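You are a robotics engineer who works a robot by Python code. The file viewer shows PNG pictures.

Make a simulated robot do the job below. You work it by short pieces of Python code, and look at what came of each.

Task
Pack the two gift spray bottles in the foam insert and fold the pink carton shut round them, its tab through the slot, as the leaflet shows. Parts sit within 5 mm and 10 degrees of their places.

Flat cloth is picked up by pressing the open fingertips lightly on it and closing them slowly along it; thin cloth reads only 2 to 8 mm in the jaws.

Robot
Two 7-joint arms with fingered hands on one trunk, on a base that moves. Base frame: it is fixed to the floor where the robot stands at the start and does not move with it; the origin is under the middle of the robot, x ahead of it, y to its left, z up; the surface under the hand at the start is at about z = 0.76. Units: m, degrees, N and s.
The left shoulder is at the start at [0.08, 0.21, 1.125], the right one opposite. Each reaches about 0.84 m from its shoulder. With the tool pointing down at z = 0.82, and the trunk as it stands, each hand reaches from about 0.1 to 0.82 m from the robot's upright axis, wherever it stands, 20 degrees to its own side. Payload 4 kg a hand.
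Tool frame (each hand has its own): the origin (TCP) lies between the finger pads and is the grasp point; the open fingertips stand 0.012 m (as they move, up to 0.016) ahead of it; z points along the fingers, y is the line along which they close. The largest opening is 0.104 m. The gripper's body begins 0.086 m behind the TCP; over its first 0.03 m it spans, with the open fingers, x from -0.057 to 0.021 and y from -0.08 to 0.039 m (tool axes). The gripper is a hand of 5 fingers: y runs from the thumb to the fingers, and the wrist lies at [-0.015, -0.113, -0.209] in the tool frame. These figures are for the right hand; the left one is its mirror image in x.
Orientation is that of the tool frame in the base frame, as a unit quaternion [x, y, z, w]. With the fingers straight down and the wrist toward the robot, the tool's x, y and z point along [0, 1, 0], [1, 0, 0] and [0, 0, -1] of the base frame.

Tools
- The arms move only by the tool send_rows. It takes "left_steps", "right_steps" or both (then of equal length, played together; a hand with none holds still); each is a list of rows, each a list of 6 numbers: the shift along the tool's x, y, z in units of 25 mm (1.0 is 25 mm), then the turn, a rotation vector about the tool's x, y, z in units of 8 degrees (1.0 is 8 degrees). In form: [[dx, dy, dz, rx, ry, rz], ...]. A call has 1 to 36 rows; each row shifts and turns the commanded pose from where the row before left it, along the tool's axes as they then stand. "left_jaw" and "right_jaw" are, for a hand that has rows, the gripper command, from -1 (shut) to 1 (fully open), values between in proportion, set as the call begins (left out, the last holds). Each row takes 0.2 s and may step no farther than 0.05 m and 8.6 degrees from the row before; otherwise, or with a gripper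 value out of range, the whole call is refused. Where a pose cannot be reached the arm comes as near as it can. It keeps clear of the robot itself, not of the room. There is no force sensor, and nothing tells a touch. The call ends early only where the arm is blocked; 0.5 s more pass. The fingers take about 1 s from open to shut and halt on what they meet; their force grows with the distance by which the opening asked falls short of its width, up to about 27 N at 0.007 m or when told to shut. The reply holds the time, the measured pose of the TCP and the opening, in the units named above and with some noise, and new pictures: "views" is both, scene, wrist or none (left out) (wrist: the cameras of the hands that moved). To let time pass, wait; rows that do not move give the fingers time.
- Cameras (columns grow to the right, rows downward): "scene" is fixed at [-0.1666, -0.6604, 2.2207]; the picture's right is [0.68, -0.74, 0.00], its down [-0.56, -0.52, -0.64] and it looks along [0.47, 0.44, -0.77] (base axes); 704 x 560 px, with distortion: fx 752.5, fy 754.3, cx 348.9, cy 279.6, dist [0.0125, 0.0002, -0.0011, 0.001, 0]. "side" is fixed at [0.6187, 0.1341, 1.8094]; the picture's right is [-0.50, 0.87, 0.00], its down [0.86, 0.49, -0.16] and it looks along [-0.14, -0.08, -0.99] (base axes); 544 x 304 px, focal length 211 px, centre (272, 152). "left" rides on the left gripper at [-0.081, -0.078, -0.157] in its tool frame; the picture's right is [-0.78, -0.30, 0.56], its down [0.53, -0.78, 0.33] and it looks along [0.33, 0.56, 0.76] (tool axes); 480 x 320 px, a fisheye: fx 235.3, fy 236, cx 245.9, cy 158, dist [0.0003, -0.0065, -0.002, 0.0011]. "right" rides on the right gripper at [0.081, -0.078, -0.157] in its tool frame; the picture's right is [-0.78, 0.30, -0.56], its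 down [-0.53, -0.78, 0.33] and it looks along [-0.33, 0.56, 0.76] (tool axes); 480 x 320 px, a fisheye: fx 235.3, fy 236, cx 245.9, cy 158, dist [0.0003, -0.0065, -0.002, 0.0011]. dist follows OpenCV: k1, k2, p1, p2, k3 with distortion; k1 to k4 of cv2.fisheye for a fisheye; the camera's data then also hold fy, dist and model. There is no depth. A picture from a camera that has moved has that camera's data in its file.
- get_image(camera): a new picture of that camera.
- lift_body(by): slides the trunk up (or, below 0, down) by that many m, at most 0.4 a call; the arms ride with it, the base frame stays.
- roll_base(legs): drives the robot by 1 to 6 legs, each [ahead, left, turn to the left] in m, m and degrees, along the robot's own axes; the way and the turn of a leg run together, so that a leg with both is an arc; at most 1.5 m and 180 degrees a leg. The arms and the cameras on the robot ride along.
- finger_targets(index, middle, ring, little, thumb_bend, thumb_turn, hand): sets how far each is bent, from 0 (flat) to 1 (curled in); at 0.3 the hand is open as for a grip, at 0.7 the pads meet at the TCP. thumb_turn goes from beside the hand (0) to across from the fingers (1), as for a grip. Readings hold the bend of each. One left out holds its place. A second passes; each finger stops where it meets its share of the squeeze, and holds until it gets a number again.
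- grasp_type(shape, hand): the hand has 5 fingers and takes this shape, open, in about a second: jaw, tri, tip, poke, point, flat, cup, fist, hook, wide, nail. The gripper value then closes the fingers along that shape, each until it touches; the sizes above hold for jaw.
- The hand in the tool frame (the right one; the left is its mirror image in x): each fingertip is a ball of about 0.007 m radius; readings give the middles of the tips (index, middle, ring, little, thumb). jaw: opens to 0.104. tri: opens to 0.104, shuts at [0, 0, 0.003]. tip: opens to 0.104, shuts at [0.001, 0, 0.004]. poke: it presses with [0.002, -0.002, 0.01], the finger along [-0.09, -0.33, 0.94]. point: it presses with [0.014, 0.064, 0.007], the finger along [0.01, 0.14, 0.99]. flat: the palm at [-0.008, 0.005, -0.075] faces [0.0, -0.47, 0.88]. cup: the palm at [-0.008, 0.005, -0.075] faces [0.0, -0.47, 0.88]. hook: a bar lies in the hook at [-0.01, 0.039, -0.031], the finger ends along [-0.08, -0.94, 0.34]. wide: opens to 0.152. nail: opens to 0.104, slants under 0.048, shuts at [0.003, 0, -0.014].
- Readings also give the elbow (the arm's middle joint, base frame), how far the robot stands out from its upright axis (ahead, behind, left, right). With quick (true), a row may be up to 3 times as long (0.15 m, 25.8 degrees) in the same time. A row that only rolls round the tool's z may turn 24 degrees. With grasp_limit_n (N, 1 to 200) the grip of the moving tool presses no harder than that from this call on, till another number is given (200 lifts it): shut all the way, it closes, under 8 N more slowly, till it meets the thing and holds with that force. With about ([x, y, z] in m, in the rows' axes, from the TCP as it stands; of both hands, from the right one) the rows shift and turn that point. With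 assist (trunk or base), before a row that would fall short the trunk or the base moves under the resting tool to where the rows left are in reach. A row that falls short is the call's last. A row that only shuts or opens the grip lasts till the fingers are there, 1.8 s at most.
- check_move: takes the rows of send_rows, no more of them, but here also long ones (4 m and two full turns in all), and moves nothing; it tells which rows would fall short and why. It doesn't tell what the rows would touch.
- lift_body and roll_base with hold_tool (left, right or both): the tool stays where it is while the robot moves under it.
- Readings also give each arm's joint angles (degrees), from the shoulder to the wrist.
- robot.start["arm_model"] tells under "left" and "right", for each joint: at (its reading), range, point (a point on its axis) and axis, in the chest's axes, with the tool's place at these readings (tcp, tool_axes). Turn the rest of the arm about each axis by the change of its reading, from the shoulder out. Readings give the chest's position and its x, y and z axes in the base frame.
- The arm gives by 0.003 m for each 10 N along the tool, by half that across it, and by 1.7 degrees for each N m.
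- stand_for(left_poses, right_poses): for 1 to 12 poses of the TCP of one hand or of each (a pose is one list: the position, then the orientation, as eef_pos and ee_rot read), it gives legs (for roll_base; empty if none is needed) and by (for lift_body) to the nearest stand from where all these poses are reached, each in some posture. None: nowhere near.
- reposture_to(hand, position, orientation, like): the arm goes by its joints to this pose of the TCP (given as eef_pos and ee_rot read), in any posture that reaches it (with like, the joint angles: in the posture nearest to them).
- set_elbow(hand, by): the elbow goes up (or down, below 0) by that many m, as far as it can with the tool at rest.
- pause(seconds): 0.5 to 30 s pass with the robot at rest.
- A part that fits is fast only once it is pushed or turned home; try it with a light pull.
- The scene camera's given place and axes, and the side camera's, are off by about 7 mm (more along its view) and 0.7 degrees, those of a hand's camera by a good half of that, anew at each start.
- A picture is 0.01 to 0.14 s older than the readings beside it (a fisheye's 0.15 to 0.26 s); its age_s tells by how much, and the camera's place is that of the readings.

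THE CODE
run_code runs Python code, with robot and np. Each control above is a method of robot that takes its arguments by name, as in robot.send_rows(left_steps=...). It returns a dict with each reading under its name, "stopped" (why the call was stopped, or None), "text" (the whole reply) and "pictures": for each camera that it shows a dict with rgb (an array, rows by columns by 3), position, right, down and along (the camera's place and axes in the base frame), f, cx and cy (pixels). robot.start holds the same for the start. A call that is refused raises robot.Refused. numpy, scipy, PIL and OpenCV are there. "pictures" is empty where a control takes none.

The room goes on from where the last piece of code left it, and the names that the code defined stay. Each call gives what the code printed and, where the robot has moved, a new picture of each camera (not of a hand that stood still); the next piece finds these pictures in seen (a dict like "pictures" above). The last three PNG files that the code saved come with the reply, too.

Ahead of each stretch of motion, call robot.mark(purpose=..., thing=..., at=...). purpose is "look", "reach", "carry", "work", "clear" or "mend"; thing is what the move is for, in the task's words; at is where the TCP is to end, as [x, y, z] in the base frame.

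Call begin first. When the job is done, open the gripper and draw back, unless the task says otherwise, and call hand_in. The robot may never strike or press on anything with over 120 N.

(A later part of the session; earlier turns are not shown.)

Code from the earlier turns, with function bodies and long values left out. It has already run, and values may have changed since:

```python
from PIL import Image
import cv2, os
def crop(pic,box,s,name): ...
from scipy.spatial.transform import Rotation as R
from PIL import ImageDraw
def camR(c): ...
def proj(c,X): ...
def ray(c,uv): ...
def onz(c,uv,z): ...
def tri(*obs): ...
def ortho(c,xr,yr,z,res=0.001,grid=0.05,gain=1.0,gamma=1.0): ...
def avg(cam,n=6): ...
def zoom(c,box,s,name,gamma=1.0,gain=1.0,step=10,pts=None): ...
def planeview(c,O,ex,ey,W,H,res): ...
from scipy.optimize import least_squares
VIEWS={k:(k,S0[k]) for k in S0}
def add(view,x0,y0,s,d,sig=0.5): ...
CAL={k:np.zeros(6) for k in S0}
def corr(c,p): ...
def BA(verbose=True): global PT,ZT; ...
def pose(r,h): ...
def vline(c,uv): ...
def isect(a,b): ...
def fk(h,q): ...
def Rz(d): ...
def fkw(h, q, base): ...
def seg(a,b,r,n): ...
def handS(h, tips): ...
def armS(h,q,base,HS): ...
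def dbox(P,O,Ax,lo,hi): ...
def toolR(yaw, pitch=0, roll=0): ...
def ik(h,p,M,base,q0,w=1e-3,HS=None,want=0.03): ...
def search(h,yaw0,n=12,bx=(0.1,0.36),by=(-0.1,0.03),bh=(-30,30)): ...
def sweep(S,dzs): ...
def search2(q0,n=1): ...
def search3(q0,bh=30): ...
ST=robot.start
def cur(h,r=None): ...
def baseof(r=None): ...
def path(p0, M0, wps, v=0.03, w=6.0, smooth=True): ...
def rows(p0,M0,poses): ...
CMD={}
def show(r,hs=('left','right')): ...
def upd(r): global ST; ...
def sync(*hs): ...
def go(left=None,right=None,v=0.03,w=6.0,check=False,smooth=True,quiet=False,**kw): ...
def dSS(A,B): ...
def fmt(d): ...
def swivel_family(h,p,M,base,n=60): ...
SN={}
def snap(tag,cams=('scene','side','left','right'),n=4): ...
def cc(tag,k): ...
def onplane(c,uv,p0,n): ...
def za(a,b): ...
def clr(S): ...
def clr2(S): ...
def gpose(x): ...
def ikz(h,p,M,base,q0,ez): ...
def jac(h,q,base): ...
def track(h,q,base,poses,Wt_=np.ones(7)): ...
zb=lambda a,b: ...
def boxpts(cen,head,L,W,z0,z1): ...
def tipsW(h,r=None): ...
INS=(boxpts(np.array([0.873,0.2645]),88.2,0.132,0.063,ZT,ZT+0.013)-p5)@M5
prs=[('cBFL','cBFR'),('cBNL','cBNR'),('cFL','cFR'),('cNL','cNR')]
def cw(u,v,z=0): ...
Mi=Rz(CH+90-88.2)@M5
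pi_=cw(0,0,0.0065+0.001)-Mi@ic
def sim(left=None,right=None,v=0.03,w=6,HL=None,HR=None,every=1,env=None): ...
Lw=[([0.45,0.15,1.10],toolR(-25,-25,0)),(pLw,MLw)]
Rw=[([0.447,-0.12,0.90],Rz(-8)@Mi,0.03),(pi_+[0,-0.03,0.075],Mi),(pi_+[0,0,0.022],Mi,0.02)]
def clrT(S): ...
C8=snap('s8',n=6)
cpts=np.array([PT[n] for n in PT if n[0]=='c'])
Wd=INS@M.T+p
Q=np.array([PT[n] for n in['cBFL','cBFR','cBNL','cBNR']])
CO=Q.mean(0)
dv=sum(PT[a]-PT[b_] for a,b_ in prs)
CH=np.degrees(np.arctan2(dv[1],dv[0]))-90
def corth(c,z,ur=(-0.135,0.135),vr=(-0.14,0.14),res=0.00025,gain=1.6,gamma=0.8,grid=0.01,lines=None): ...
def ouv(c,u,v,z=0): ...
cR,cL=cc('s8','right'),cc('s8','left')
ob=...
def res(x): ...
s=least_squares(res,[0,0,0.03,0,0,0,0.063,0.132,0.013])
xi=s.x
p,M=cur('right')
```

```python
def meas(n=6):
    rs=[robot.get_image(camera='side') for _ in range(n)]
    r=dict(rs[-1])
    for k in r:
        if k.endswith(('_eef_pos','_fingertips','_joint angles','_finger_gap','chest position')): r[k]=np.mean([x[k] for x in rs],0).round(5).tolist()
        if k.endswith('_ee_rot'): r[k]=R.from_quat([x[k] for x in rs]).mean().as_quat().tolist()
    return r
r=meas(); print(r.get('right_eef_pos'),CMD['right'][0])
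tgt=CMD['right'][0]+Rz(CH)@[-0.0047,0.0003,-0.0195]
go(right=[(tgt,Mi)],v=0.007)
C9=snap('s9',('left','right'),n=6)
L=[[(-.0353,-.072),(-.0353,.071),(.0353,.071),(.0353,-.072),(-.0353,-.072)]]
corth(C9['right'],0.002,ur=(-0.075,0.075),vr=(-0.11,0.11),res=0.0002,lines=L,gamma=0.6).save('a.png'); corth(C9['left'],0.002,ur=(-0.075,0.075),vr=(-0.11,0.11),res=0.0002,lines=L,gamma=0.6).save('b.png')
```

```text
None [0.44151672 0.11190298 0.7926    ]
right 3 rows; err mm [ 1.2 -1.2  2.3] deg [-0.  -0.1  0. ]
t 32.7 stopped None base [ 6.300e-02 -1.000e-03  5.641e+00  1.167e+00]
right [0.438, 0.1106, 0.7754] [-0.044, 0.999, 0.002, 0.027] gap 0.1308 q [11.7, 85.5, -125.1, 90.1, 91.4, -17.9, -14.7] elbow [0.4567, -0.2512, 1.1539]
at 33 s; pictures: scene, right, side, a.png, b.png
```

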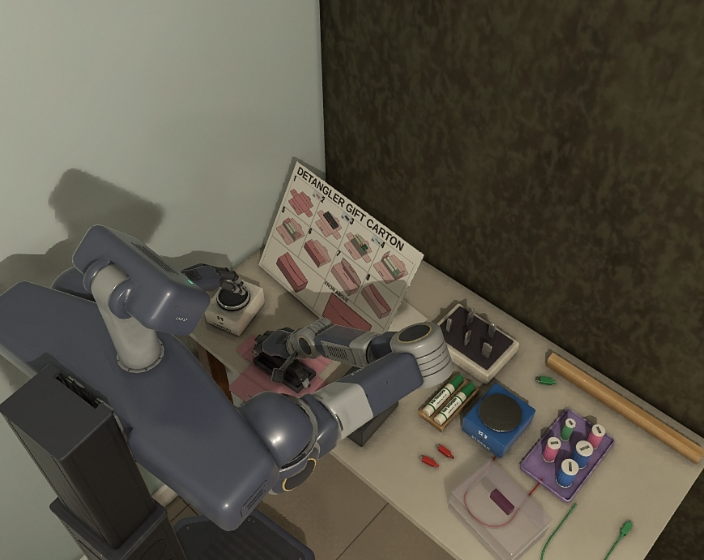

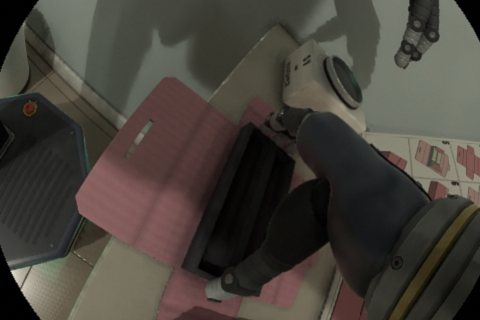

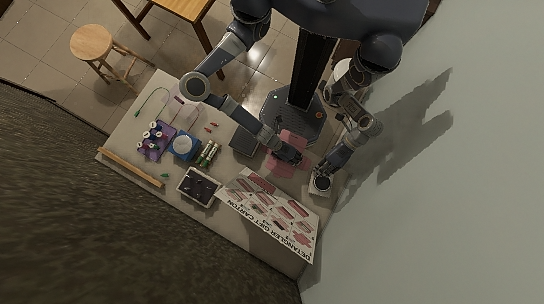

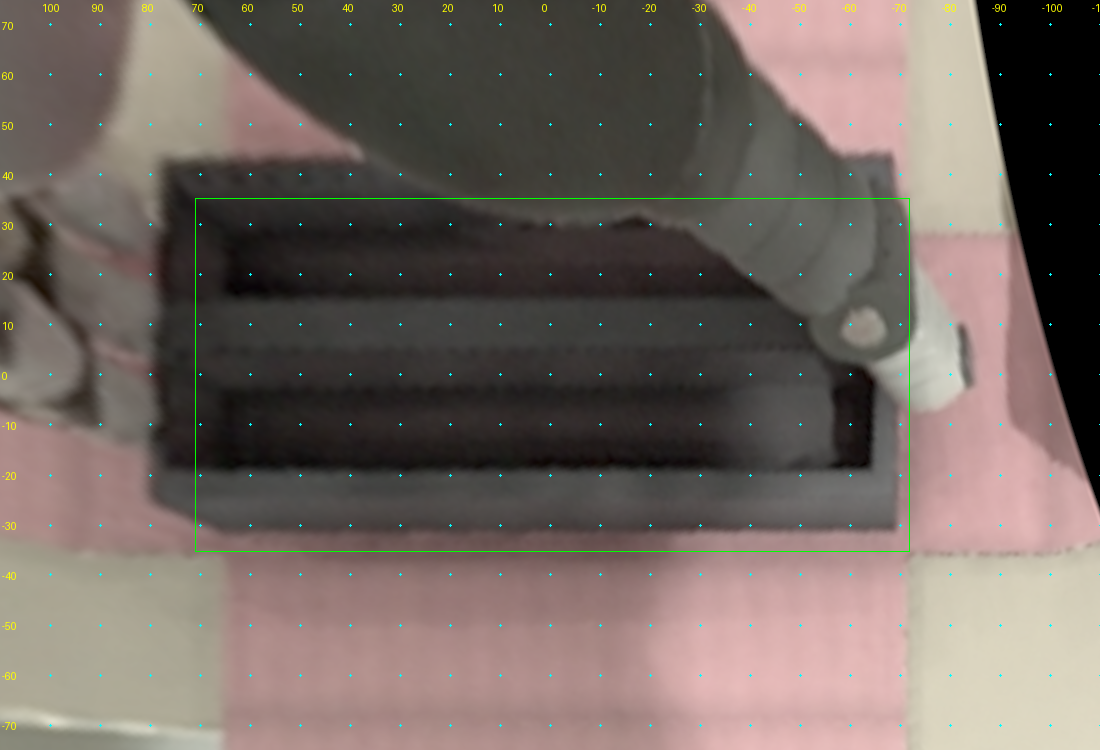

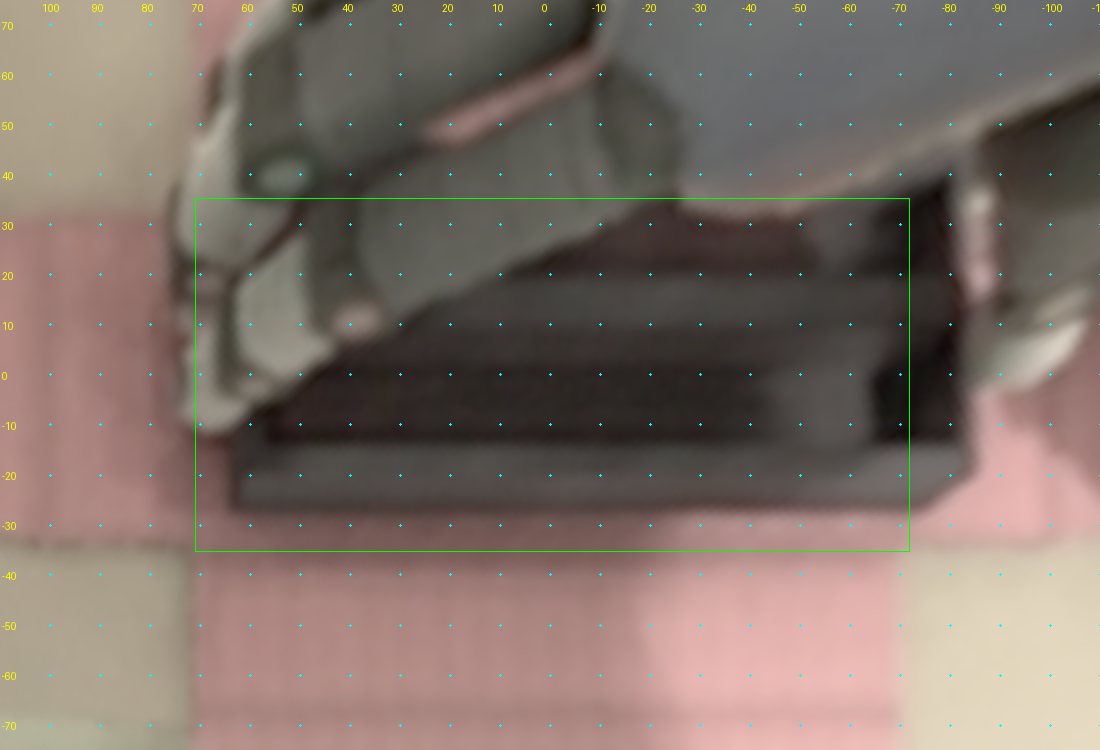

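```python
r=robot.get_image(camera='right'); print(r.keys(), r['text'][:400], r['pictures']['right']['age_s'])
print(SN['s9']['right']['position'])
C9=snap('s9',('left','right'),n=6); print(SN['s9']['right']['position'])
def tcpfrom(h,c):
    c0=robot.start['pictures'][h]; 
    Mc=np.array([c['right'],c['down'],c['along']]); Mt=CAMT[h][1]
    M=Mc.T@Mt; U,_,Vt=np.linalg.svd(M); M=U@Vt
    return np.array(c['position'])-M@CAMT[h][0],M
CAMT={}
for h in ['left','right']:
    p,M=cur(h,robot.start); c0=robot.start['pictures'][h]
    CAMT[h]=(M.T@(c0['position']-p),np.array([c0['right'],c0['down'],c0['along']])@M); print(CAMT[h][0])
print(tcpfrom('right',SN['s9']['right'])[0],CMD['right'][0])
corth(C9['right'],0.00,ur=(-0.075,0.075),vr=(-0.11,0.11),res=0.0002,lines=L,gamma=0.6).save('a.png'); corth(C9['left'],0.00,ur=(-0.075,0.075),vr=(-0.11,0.11),res=0.0002,lines=L,gamma=0.6).save('b.png')
```

```text
dict_keys(['stopped', 'text', 'taken', 'pictures']) taken 0.186
[0.3553 0.0254 0.9249]
[0.3553 0.0254 0.9249]
[-0.08037991 -0.07902009 -0.15560223]
[ 0.0821 -0.078  -0.1567]
[0.43853159 0.11167462 0.7732145 ] [0.43680766 0.11183409 0.7731    ]
at 33 s; pictures: a.png, b.png
```

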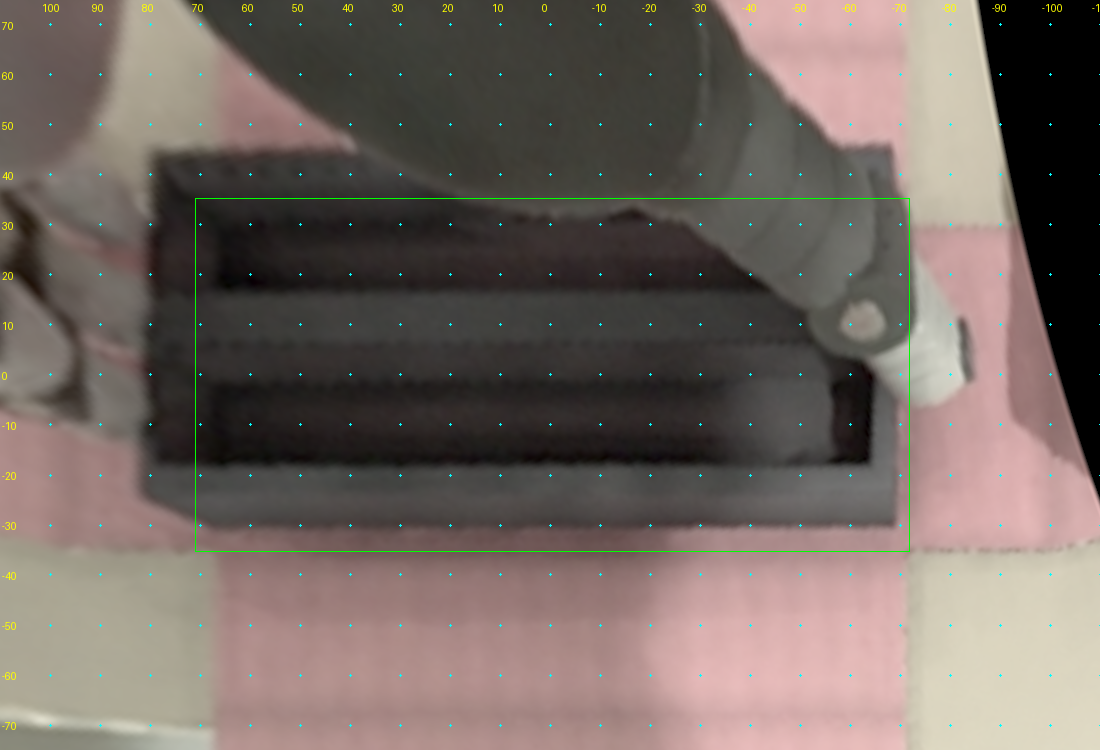

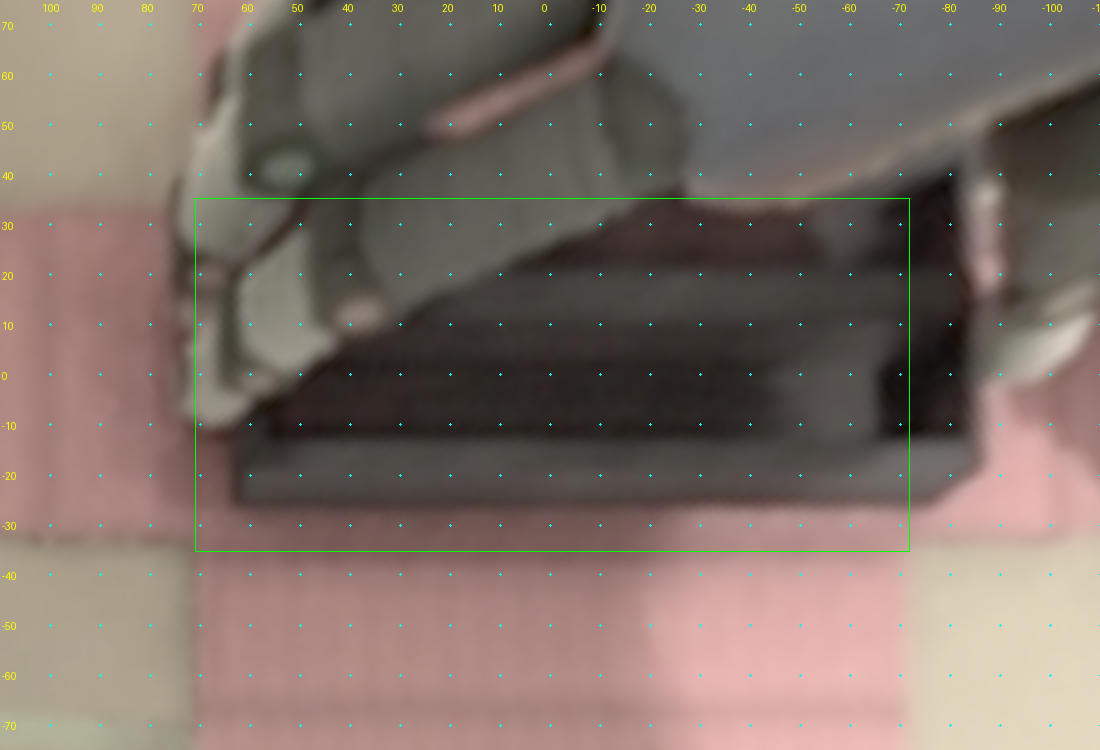

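```python
upd(robot.pause(seconds=0.5)); show(ST); print(CMD['right'][0],CMD['left'][0])
C9=snap('s9',n=6)
corth(C9['right'],0.00,ur=(-0.125,0.125),vr=(-0.14,0.14),res=0.00025,lines=L,gamma=0.6).save('a.png'); corth(C9['left'],0.00,ur=(-0.125,0.125),vr=(-0.14,0.14),res=0.00025,lines=L,gamma=0.6).save('b.png')
```

```text
t 33.2 stopped None base [ 6.300e-02 -1.000e-03  5.641e+00  1.167e+00]
left [0.4103, 0.272, 0.8994] [0.786, 0.604, 0.079, 0.105] gap 0.1039 q [57.1, -5.2, -21.9, 133.6, 39.3, -93.0, -41.1] elbow [0.0943, 0.1834, 0.8702]
right [0.4381, 0.1106, 0.7758] [-0.044, 0.999, 0.003, 0.027] gap 0.1308 q [11.7, 85.6, -125.1, 90.1, 91.4, -17.9, -14.6] elbow [0.4567, -0.2512, 1.1539]
[0.43680766 0.11183409 0.7731    ] [0.41 0.27 0.9 ]
at 33 s; pictures: scene, side, a.png, b.png
```

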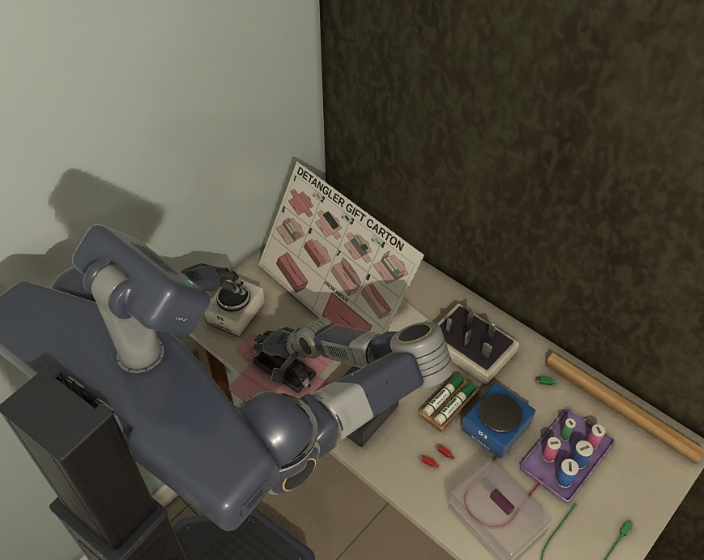

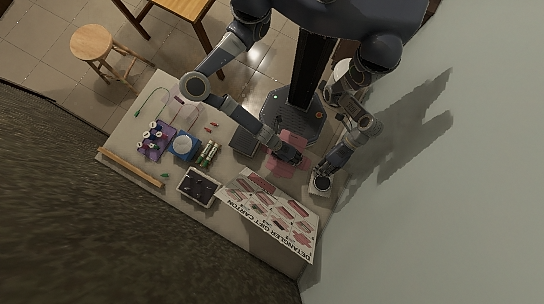

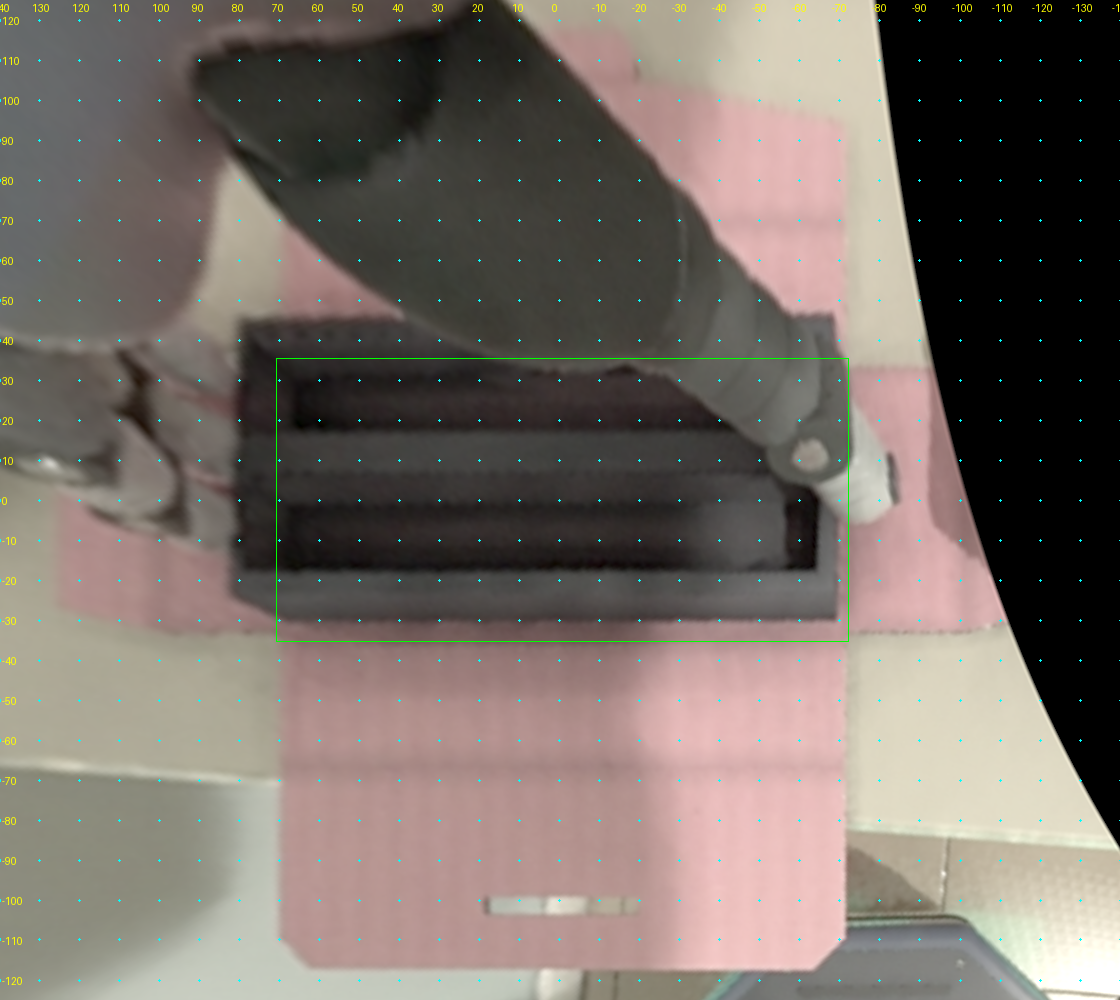

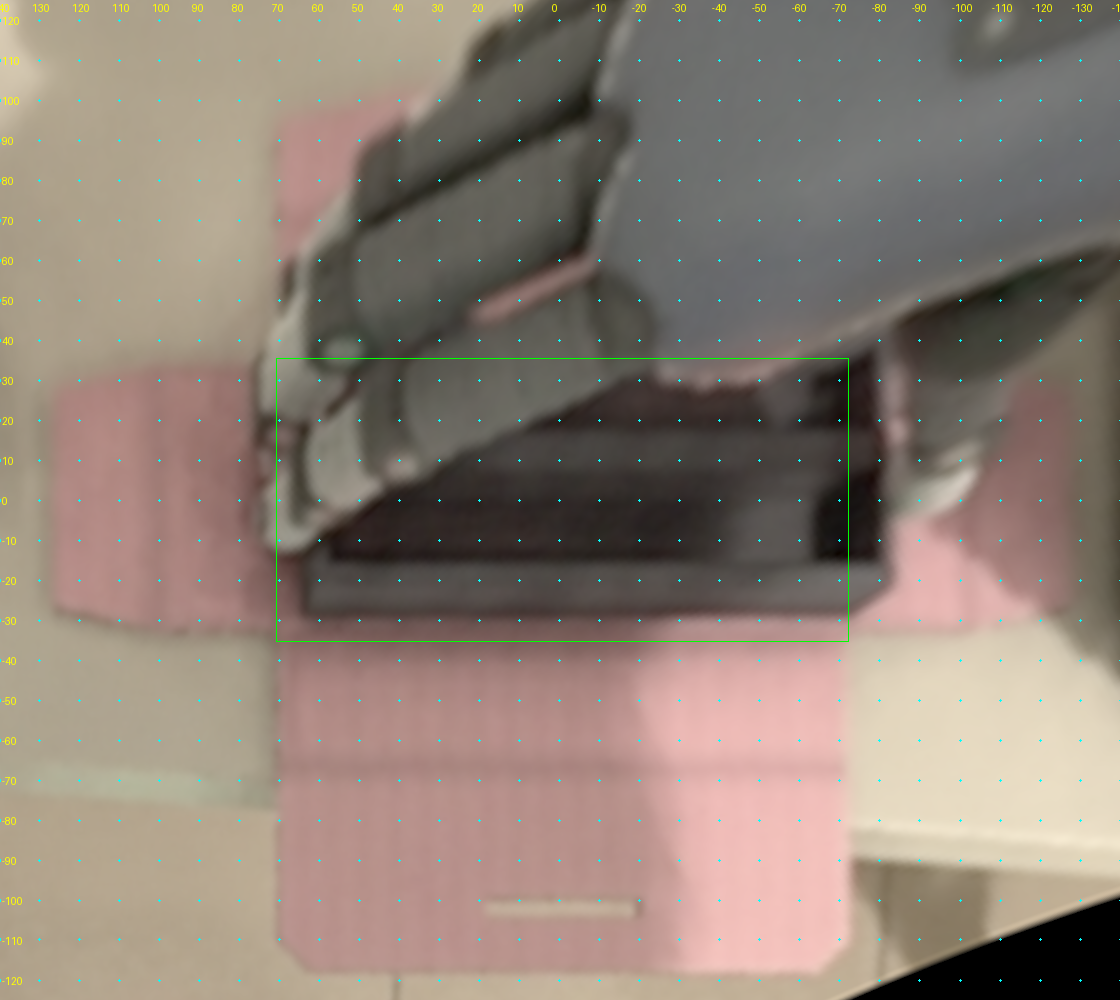

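```python
_go=go
def go(left=None,right=None,hold=0,**kw):
    # hold: extra rows at the last pose
    def ext(w): 
        return None if not w else list(w)+[(w[-1][0],w[-1][1])]*hold
    return _go(left=ext(left),right=ext(right),**kw)
tgt=CMD['right'][0]+Rz(CH)@[-0.0008,0.0008,-0.004]
go(right=[(tgt,Mi)],v=0.003)
robot.mark(purpose='clear',thing='foam insert',at=(tgt+[0,0,0.06]).round(4).tolist())
upd(robot.send_rows(right_steps=[[0]*6],right_jaw=0.97)); show(ST,['right'])
def wortho(c,xr,yr,z,res=0.00025,gain=1.3,gamma=0.8,grid=0.01): return ortho(c,xr,yr,z,res=res,grid=grid,gain=gain,gamma=gamma)
ims=[wortho(cc(t,k),(0.54,0.73),(-0.285,-0.185),0.776) for t,k in [('s0','right'),('s2','right'),('s1','scene'),('s7','left')]]
Image.fromarray(np.hstack([np.array(i) for i in ims])).save('a.png')
```

```text
right 2 rows; err mm [ 0.6 -1.7  3.6] deg [ 0.2 -0.2 -0.1]
t 34.0 stopped None base [ 6.300e-02 -2.000e-03  5.635e+00  1.167e+00]
right [0.4365, 0.1109, 0.7727] [-0.043, 0.999, 0.004, 0.028] gap 0.1309 q [11.5, 85.1, -125.4, 89.8, 90.7, -17.5, -14.2] elbow [0.4577, -0.2492, 1.1518]
t 35.1 stopped None base [ 6.300e-02 -1.000e-03  5.641e+00  1.167e+00]
right [0.4362, 0.1112, 0.7722] [-0.044, 0.999, 0.004, 0.027] gap 0.1502 q [11.3, 85.1, -125.4, 89.7, 90.6, -17.6, -14.1] elbow [0.4581, -0.2499, 1.1551]
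at 35 s; pictures: scene, right, side, a.png
```

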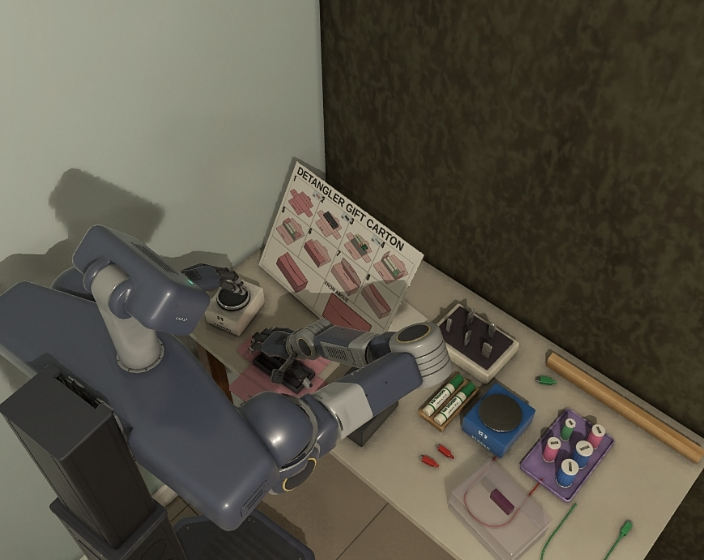

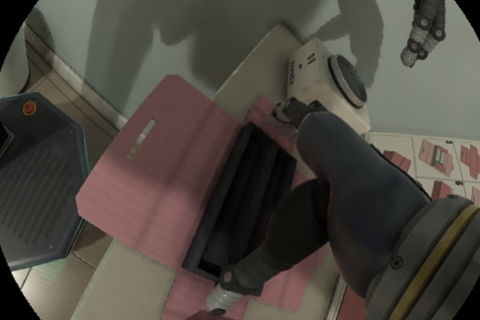

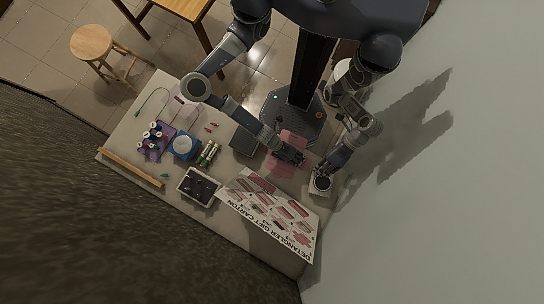

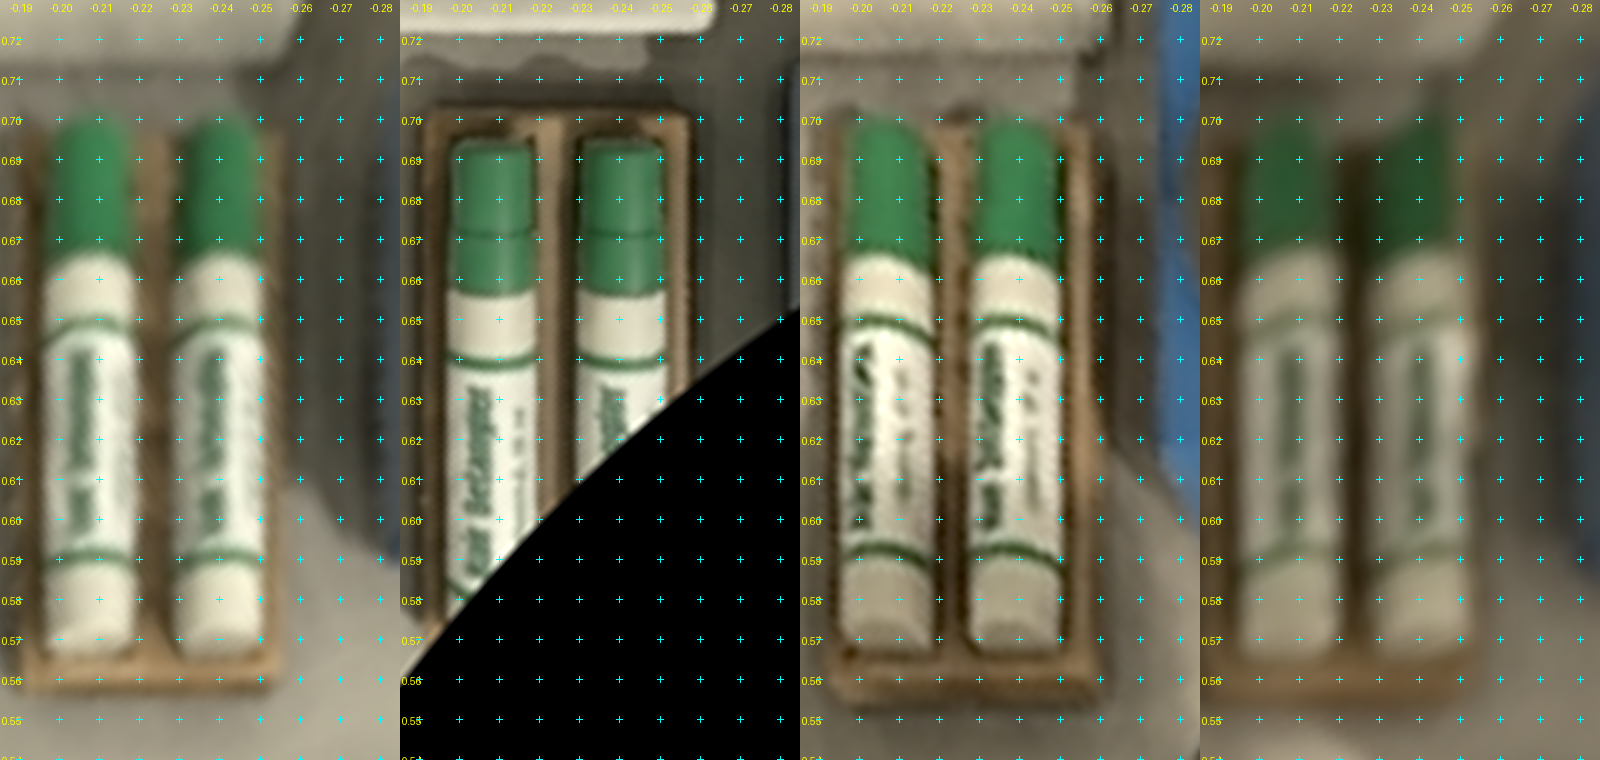

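```python
print('blue',tri((cc('s0','scene'),(400+575/6,270+678/6)),(cc('s0','right'),(1335/5.5,730/5.5))),tri((cc('s0','scene'),(400+380/6,270+883/6)),(cc('s0','right'),(1225/5.5,985/5.5))))
Mb=toolR(90,5,0); print(Mb.round(3))
if Mb[2,1]>0: Mb=toolR(90,-5,0)
print(Mb.round(3))
pb1=np.array([0.630,-0.2045,0.7855])
p0=CMD['right'][0]
W1=[(p0+[0,0.002,0.03],Mi,0.015),(p0+[0.02,-0.03,0.105],Mi)]
W2=[([0.56,-0.13,0.885],Mb),(pb1+[0,0,0.035],Mb,0.025)]
sim(right=W1+W2,v=0.04)
go(right=W1,v=0.035)
robot.mark(purpose='reach',thing='first spray bottle',at=pb1.round(4).tolist())
upd(robot.grasp_type(shape='tri',hand='right'))
go(right=W2,v=0.04,right_jaw=2*0.024/0.104-1,hold=2)
print(ST['right_fingertips'],ST['right_bend'],tipsW('right').round(4))
Ca=snap('sa',n=5)
wortho(Ca['right'],(0.54,0.73),(-0.31,-0.16),0.776).save('a.png')
corth(Ca['left'],0.0135,ur=(-0.075,0.075),vr=(-0.11,0.11),res=0.0002,lines=L,gamma=0.6).save('b.png')
corth(Ca['left'],0.0,ur=(-0.075,0.075),vr=(-0.11,0.11),res=0.0002,lines=L,gamma=0.6).save('c.png')
```

```text
blue (array([ 0.71249219, -0.28675777,  0.81279709]), [0.0005, 0.0005]) (array([ 0.59558344, -0.28522713,  0.81505791]), [0.0005, 0.0005])
[[-1.     0.    -0.   ]
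 [ 0.     0.996 -0.087]
 [ 0.    -0.087 -0.996]]
[[-1.     0.    -0.   ]
 [ 0.     0.996 -0.087]
 [ 0.    -0.087 -0.996]]
left q [ 57.  -6. -22. 133.  39. -93. -41.] err 0.0 elbow [0.091 0.177 0.871] {'wy': 0.06, 'white': 0.078}
right q [  45.   81. -104.   56.  124.  -66.  -84.] err 0.0001 elbow [ 0.378 -0.406  1.126] {'leaf': 0.054, 'blades': 0.057, 'white': 0.056, 'power': 0.05, 'blue': 0.004, 'table': 0.016}
17 rows; between arms 0.06 at end 0.321
right 6 rows; err mm [ 0.5 -1.6  0.8] deg [ 0.2 -0.1  0.1]
t 36.9 stopped None base [ 6.400e-02 -1.000e-03  5.641e+00  1.167e+00]
right [0.4564, 0.081, 0.8749] [-0.044, 0.999, 0.004, 0.027] gap 0.1493 q [22.6, 95.6, -112.6, 98.8, 104.9, -30.6, -24.6] elbow [0.4412, -0.3053, 1.2057]
right 13 rows; err mm [-2.1 -2.   0.7] deg [ 0.3 -0.3  0. ]
t 40.5 stopped None base [ 6.300e-02 -2.000e-03  5.641e+00  1.167e+00]
right [0.6279, -0.2065, 0.8212] [0.0, 0.999, -0.041, 0.003] gap 0.0223 q [46.5, 81.0, -103.8, 58.0, 123.1, -66.2, -83.6] elbow [0.3728, -0.4126, 1.1251]
[[0.008, 0.0196, 0.0042], [-0.0088, 0.0185, 0.004], [-0.025, -0.0069, -0.0558], [-0.0365, -0.0082, -0.0627], [-0.0003, -0.0207, 0.003]] [0.61, 0.61, 0.95, 0.96, 0.61, 1.0] [[ 0.6199 -0.1873  0.8154]
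 [ 0.6367 -0.1884  0.8158]
 [ 0.6526 -0.2088  0.8775]
 [ 0.664  -0.2095  0.8846]
 [ 0.6282 -0.2274  0.8199]]
at 41 s; pictures: scene, right, side, a.png, b.png, c.png
```

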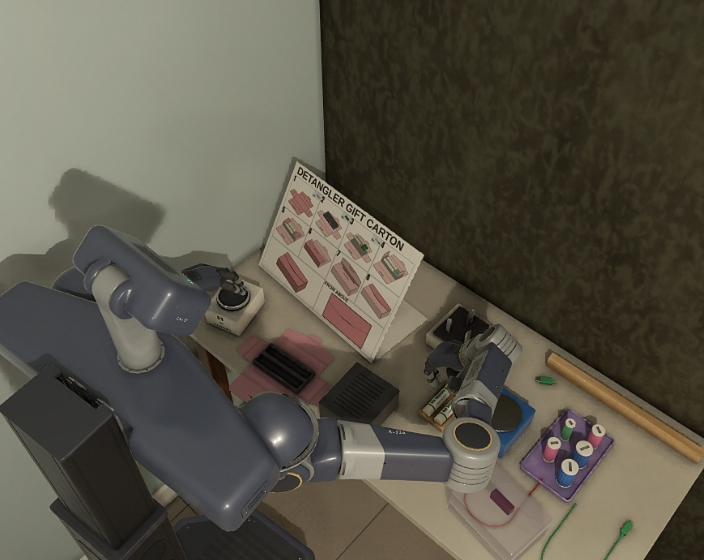

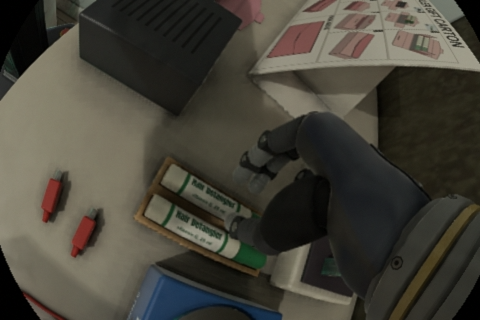

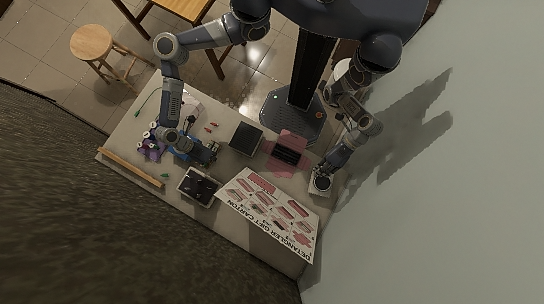

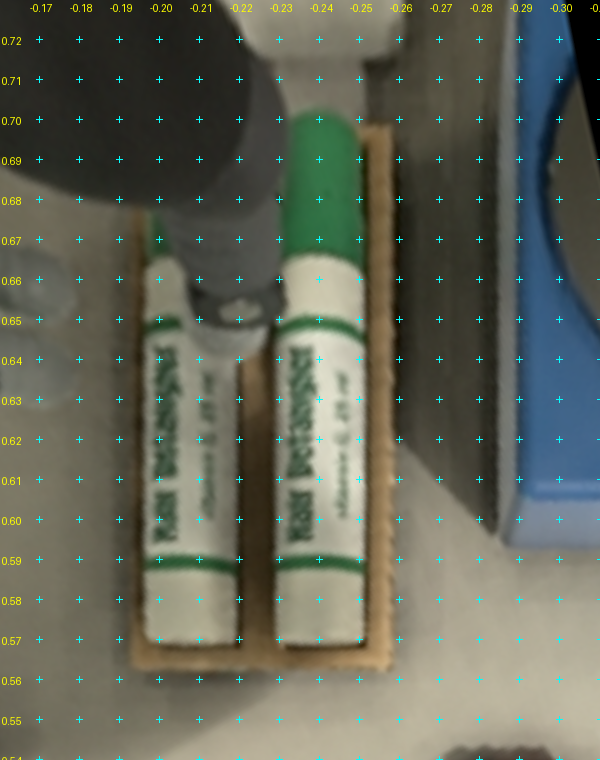

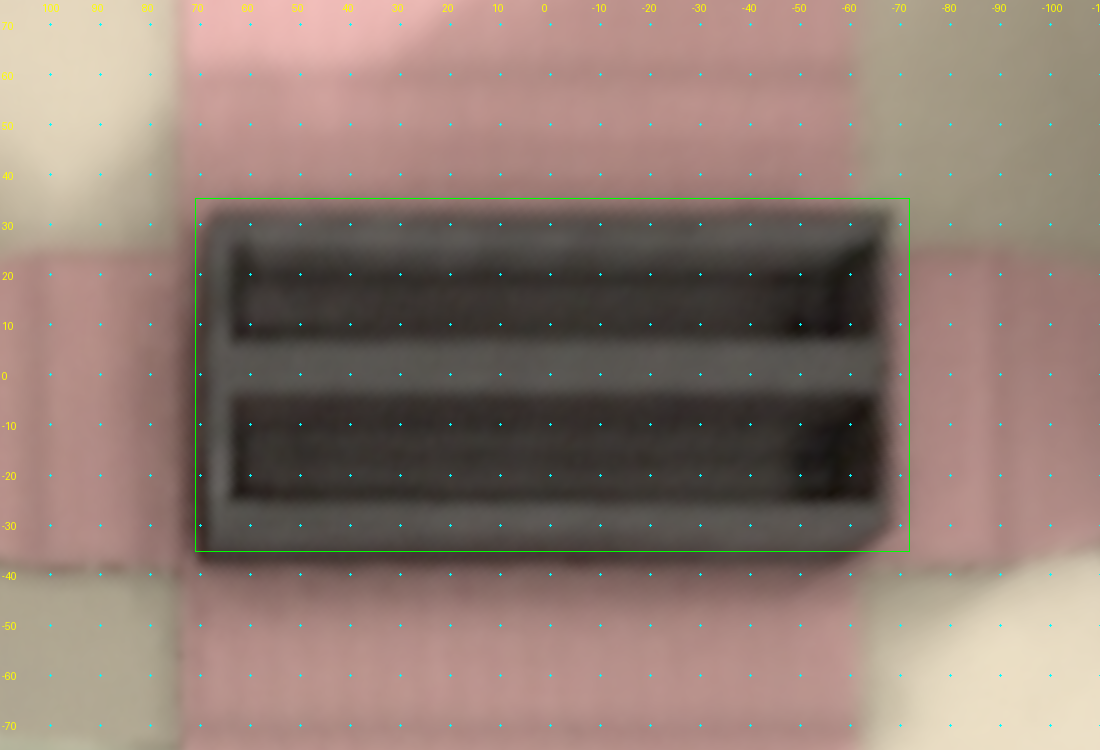

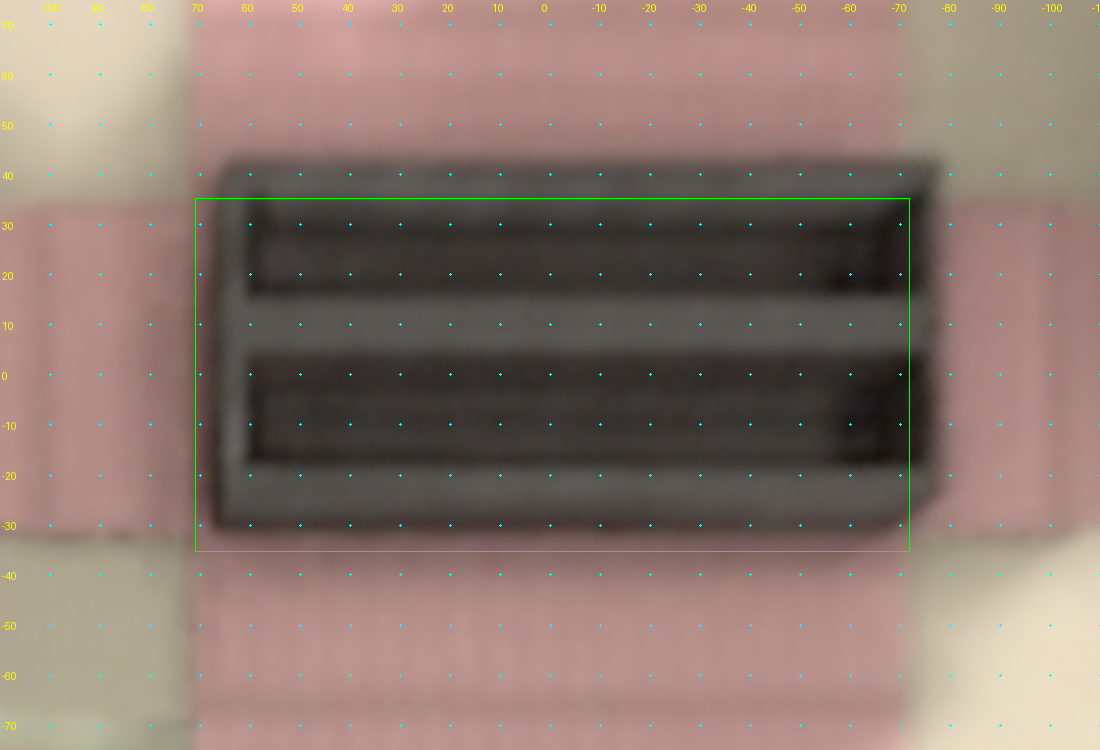

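```python
def bias(h): return cur(h)[0]-CMD[h][0]
pb1=np.array([0.6315,-0.2032,0.7858]); bi=bias('right'); print(bi)
go(right=[(pb1-bi+[0,0,0.016],Mb,0.012),(pb1-bi,Mb,0.006)],quiet=True)
print(tipsW('right').round(4))
upd(robot.send_rows(right_steps=[[0]*6],right_jaw=-1,grasp_limit_n=6)); show(ST,['right'])
print(tipsW('right').round(4),ST['right_bend'])
Cb=snap('sb',('right',),n=4)
zoom(Cb['right'],(130,140,330,300),5,'a.png',gain=1.6,gamma=0.7,pts=proj(Cb['right'],tipsW('right')))
```

```text
[-0.0021 -0.002   0.0007]
right 5 rows; err mm [-0.2 -1.8  1.4] deg [ 0.3 -0.3 -0.1]
[[ 0.6255 -0.1838  0.7807]
 [ 0.6423 -0.1849  0.7811]
 [ 0.6581 -0.2053  0.8428]
 [ 0.6695 -0.2061  0.8499]
 [ 0.6335 -0.2242  0.7847]]
t 43.7 stopped None base [ 6.300e-02 -2.000e-03  5.653e+00  1.169e+00]
right [0.633, -0.1998, 0.7866] [0.0, 0.999, -0.04, 0.002] gap 0.0132 q [43.6, 76.9, -105.0, 52.8, 122.9, -64.2, -86.9] elbow [0.3798, -0.4001, 1.1084]
[[ 0.624  -0.1901  0.7815]
 [ 0.642  -0.1884  0.7806]
 [ 0.6578 -0.2028  0.8435]
 [ 0.6689 -0.2035  0.8511]
 [ 0.6327 -0.2195  0.7851]] [0.68, 0.65, 0.96, 0.98, 0.62, 1.0]
at 44 s; pictures: scene, right, side, a.png
```

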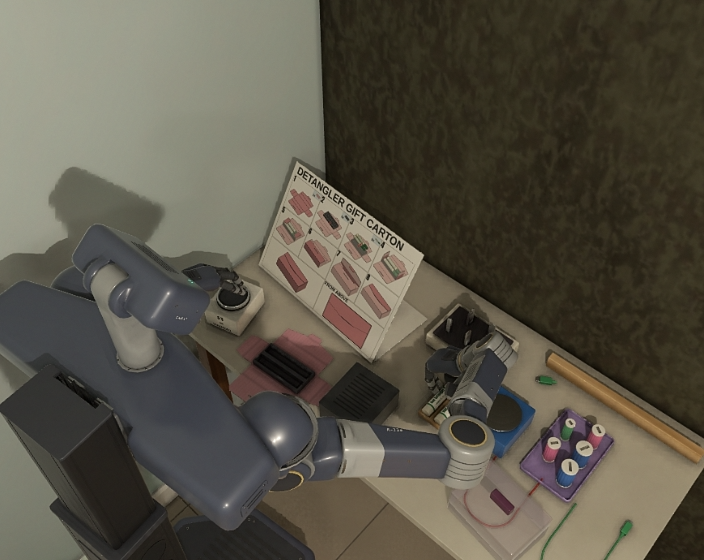

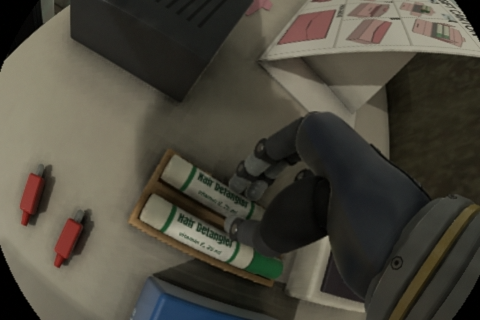

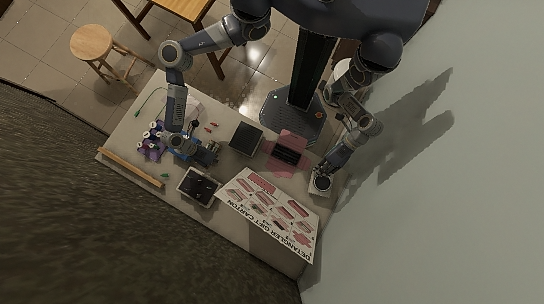

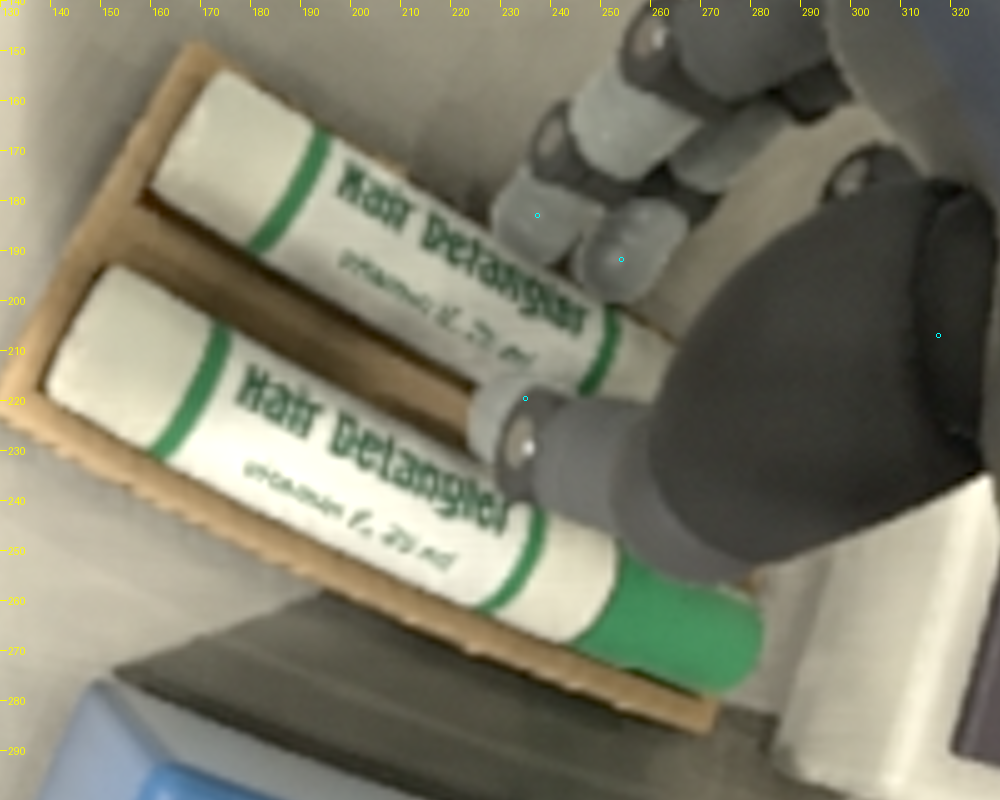

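```python
robot.mark(purpose='carry',thing='first spray bottle',at=cw(0.017,0,0.025).round(4).tolist())
p0=CMD['right'][0]
go(right=[(p0+[0,0.001,0.012],Mb,0.005),(p0+[-0.003,0.003,0.04],Mb,0.014)])
print(ST['right_fingertips'],ST['right_bend'])
Cb=snap('sb2',('right',),n=4)
zoom(Cb['right'],(130,140,330,300),5,'a.png',gain=1.6,gamma=0.7,pts=proj(Cb['right'],tipsW('right')))
```

```text
right 6 rows; err mm [-0.8 -0.9  1.5] deg [ 0.3 -0.2  0. ]
t 45.3 stopped None base [ 6.400e-02 -2.000e-03  5.641e+00  1.167e+00]
right [0.6298, -0.1991, 0.8266] [0.0, 0.999, -0.041, 0.002] gap 0.012 q [45.5, 82.1, -104.6, 58.3, 124.3, -65.5, -82.7] elbow [0.3763, -0.4101, 1.1307]
[[0.009, 0.0101, 0.0043], [-0.0099, 0.0099, 0.0038], [-0.0249, -0.0042, -0.0662], [-0.0367, -0.0065, -0.0697], [0.0003, -0.0195, 0.0031]] [0.68, 0.68, 1.0, 1.0, 0.62, 1.0]
at 45 s; pictures: scene, right, side, a.png
```

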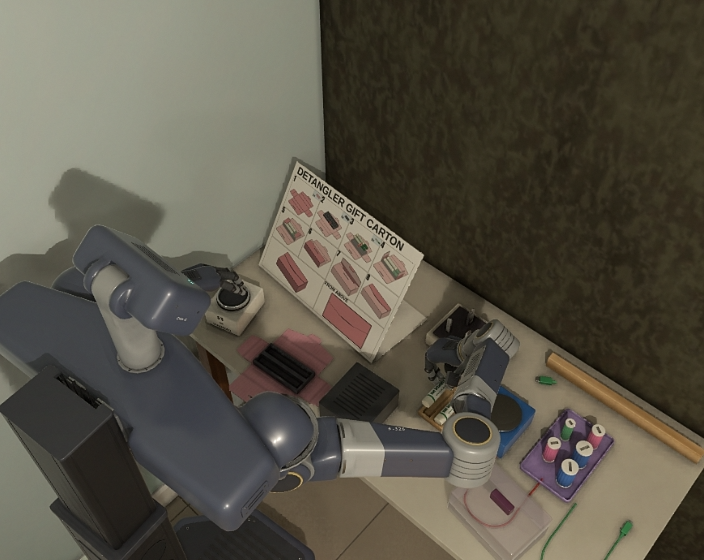

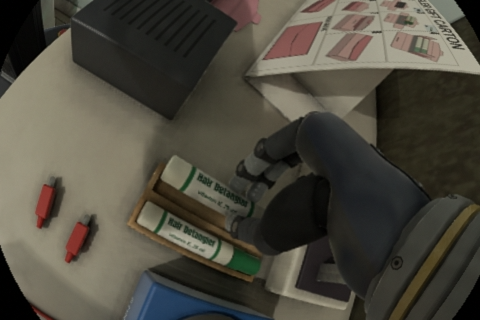

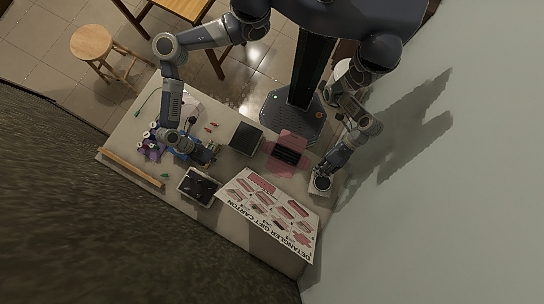

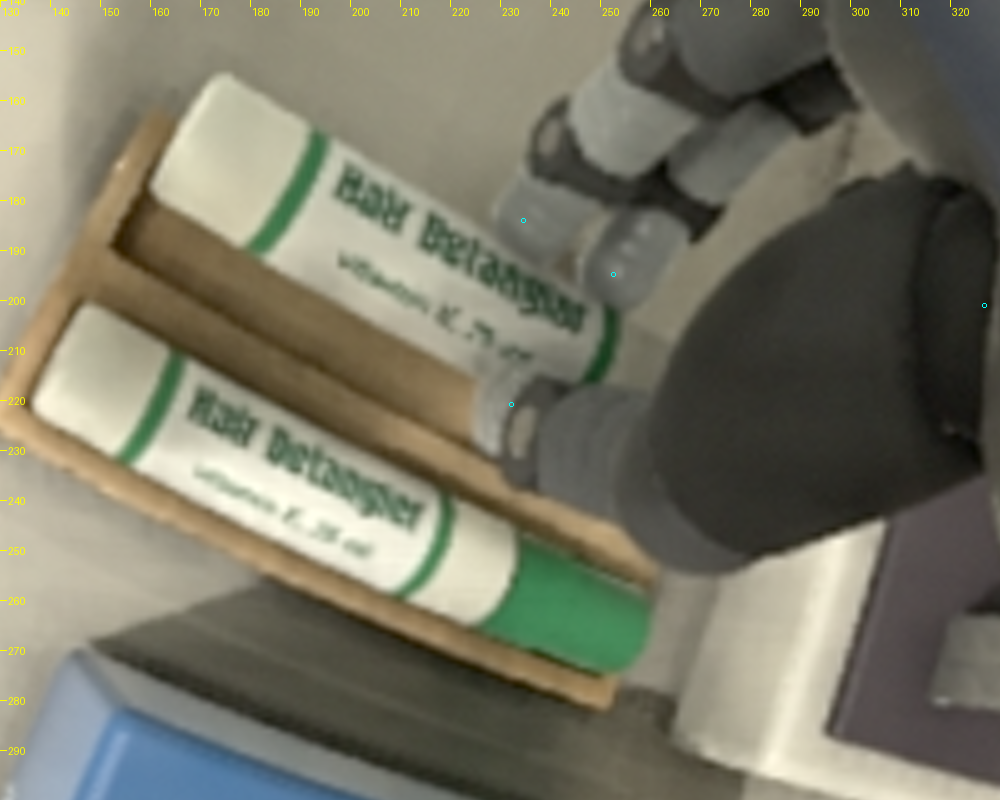

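```python
Mp=toolR(CH,1,0)
bt=np.array([0.001,-0.005,0.012])
pp=cw(0.017,-0.0006,0.014+0.018)-Mp@bt; print(pp)
W=[([0.585,-0.135,0.875],toolR(62,4,0)),([0.485,0.05,0.862],toolR(18,2,0)),(pp+[0,0,0.02],Mp,0.025),(pp,Mp,0.01)]
sim(right=W,v=0.035,w=7)
```

```text
[0.46842731 0.11263559 0.8061905 ]
left q [ 58.  -5. -23. 133.  39. -93. -41.] err 0.0 elbow [0.092 0.176 0.87 ] {'wy': 0.06, 'white': 0.078}
right q [  -7.   87. -120.   93.   49.  -74.  118.] err 0.0 elbow [ 0.457 -0.155  1.163] {'power': 0.025, 'blue': 0.071, 'table': 0.031}
17 rows; between arms 0.041 at end 0.041
at 45 s; pictures: none, as the robot has not moved
```

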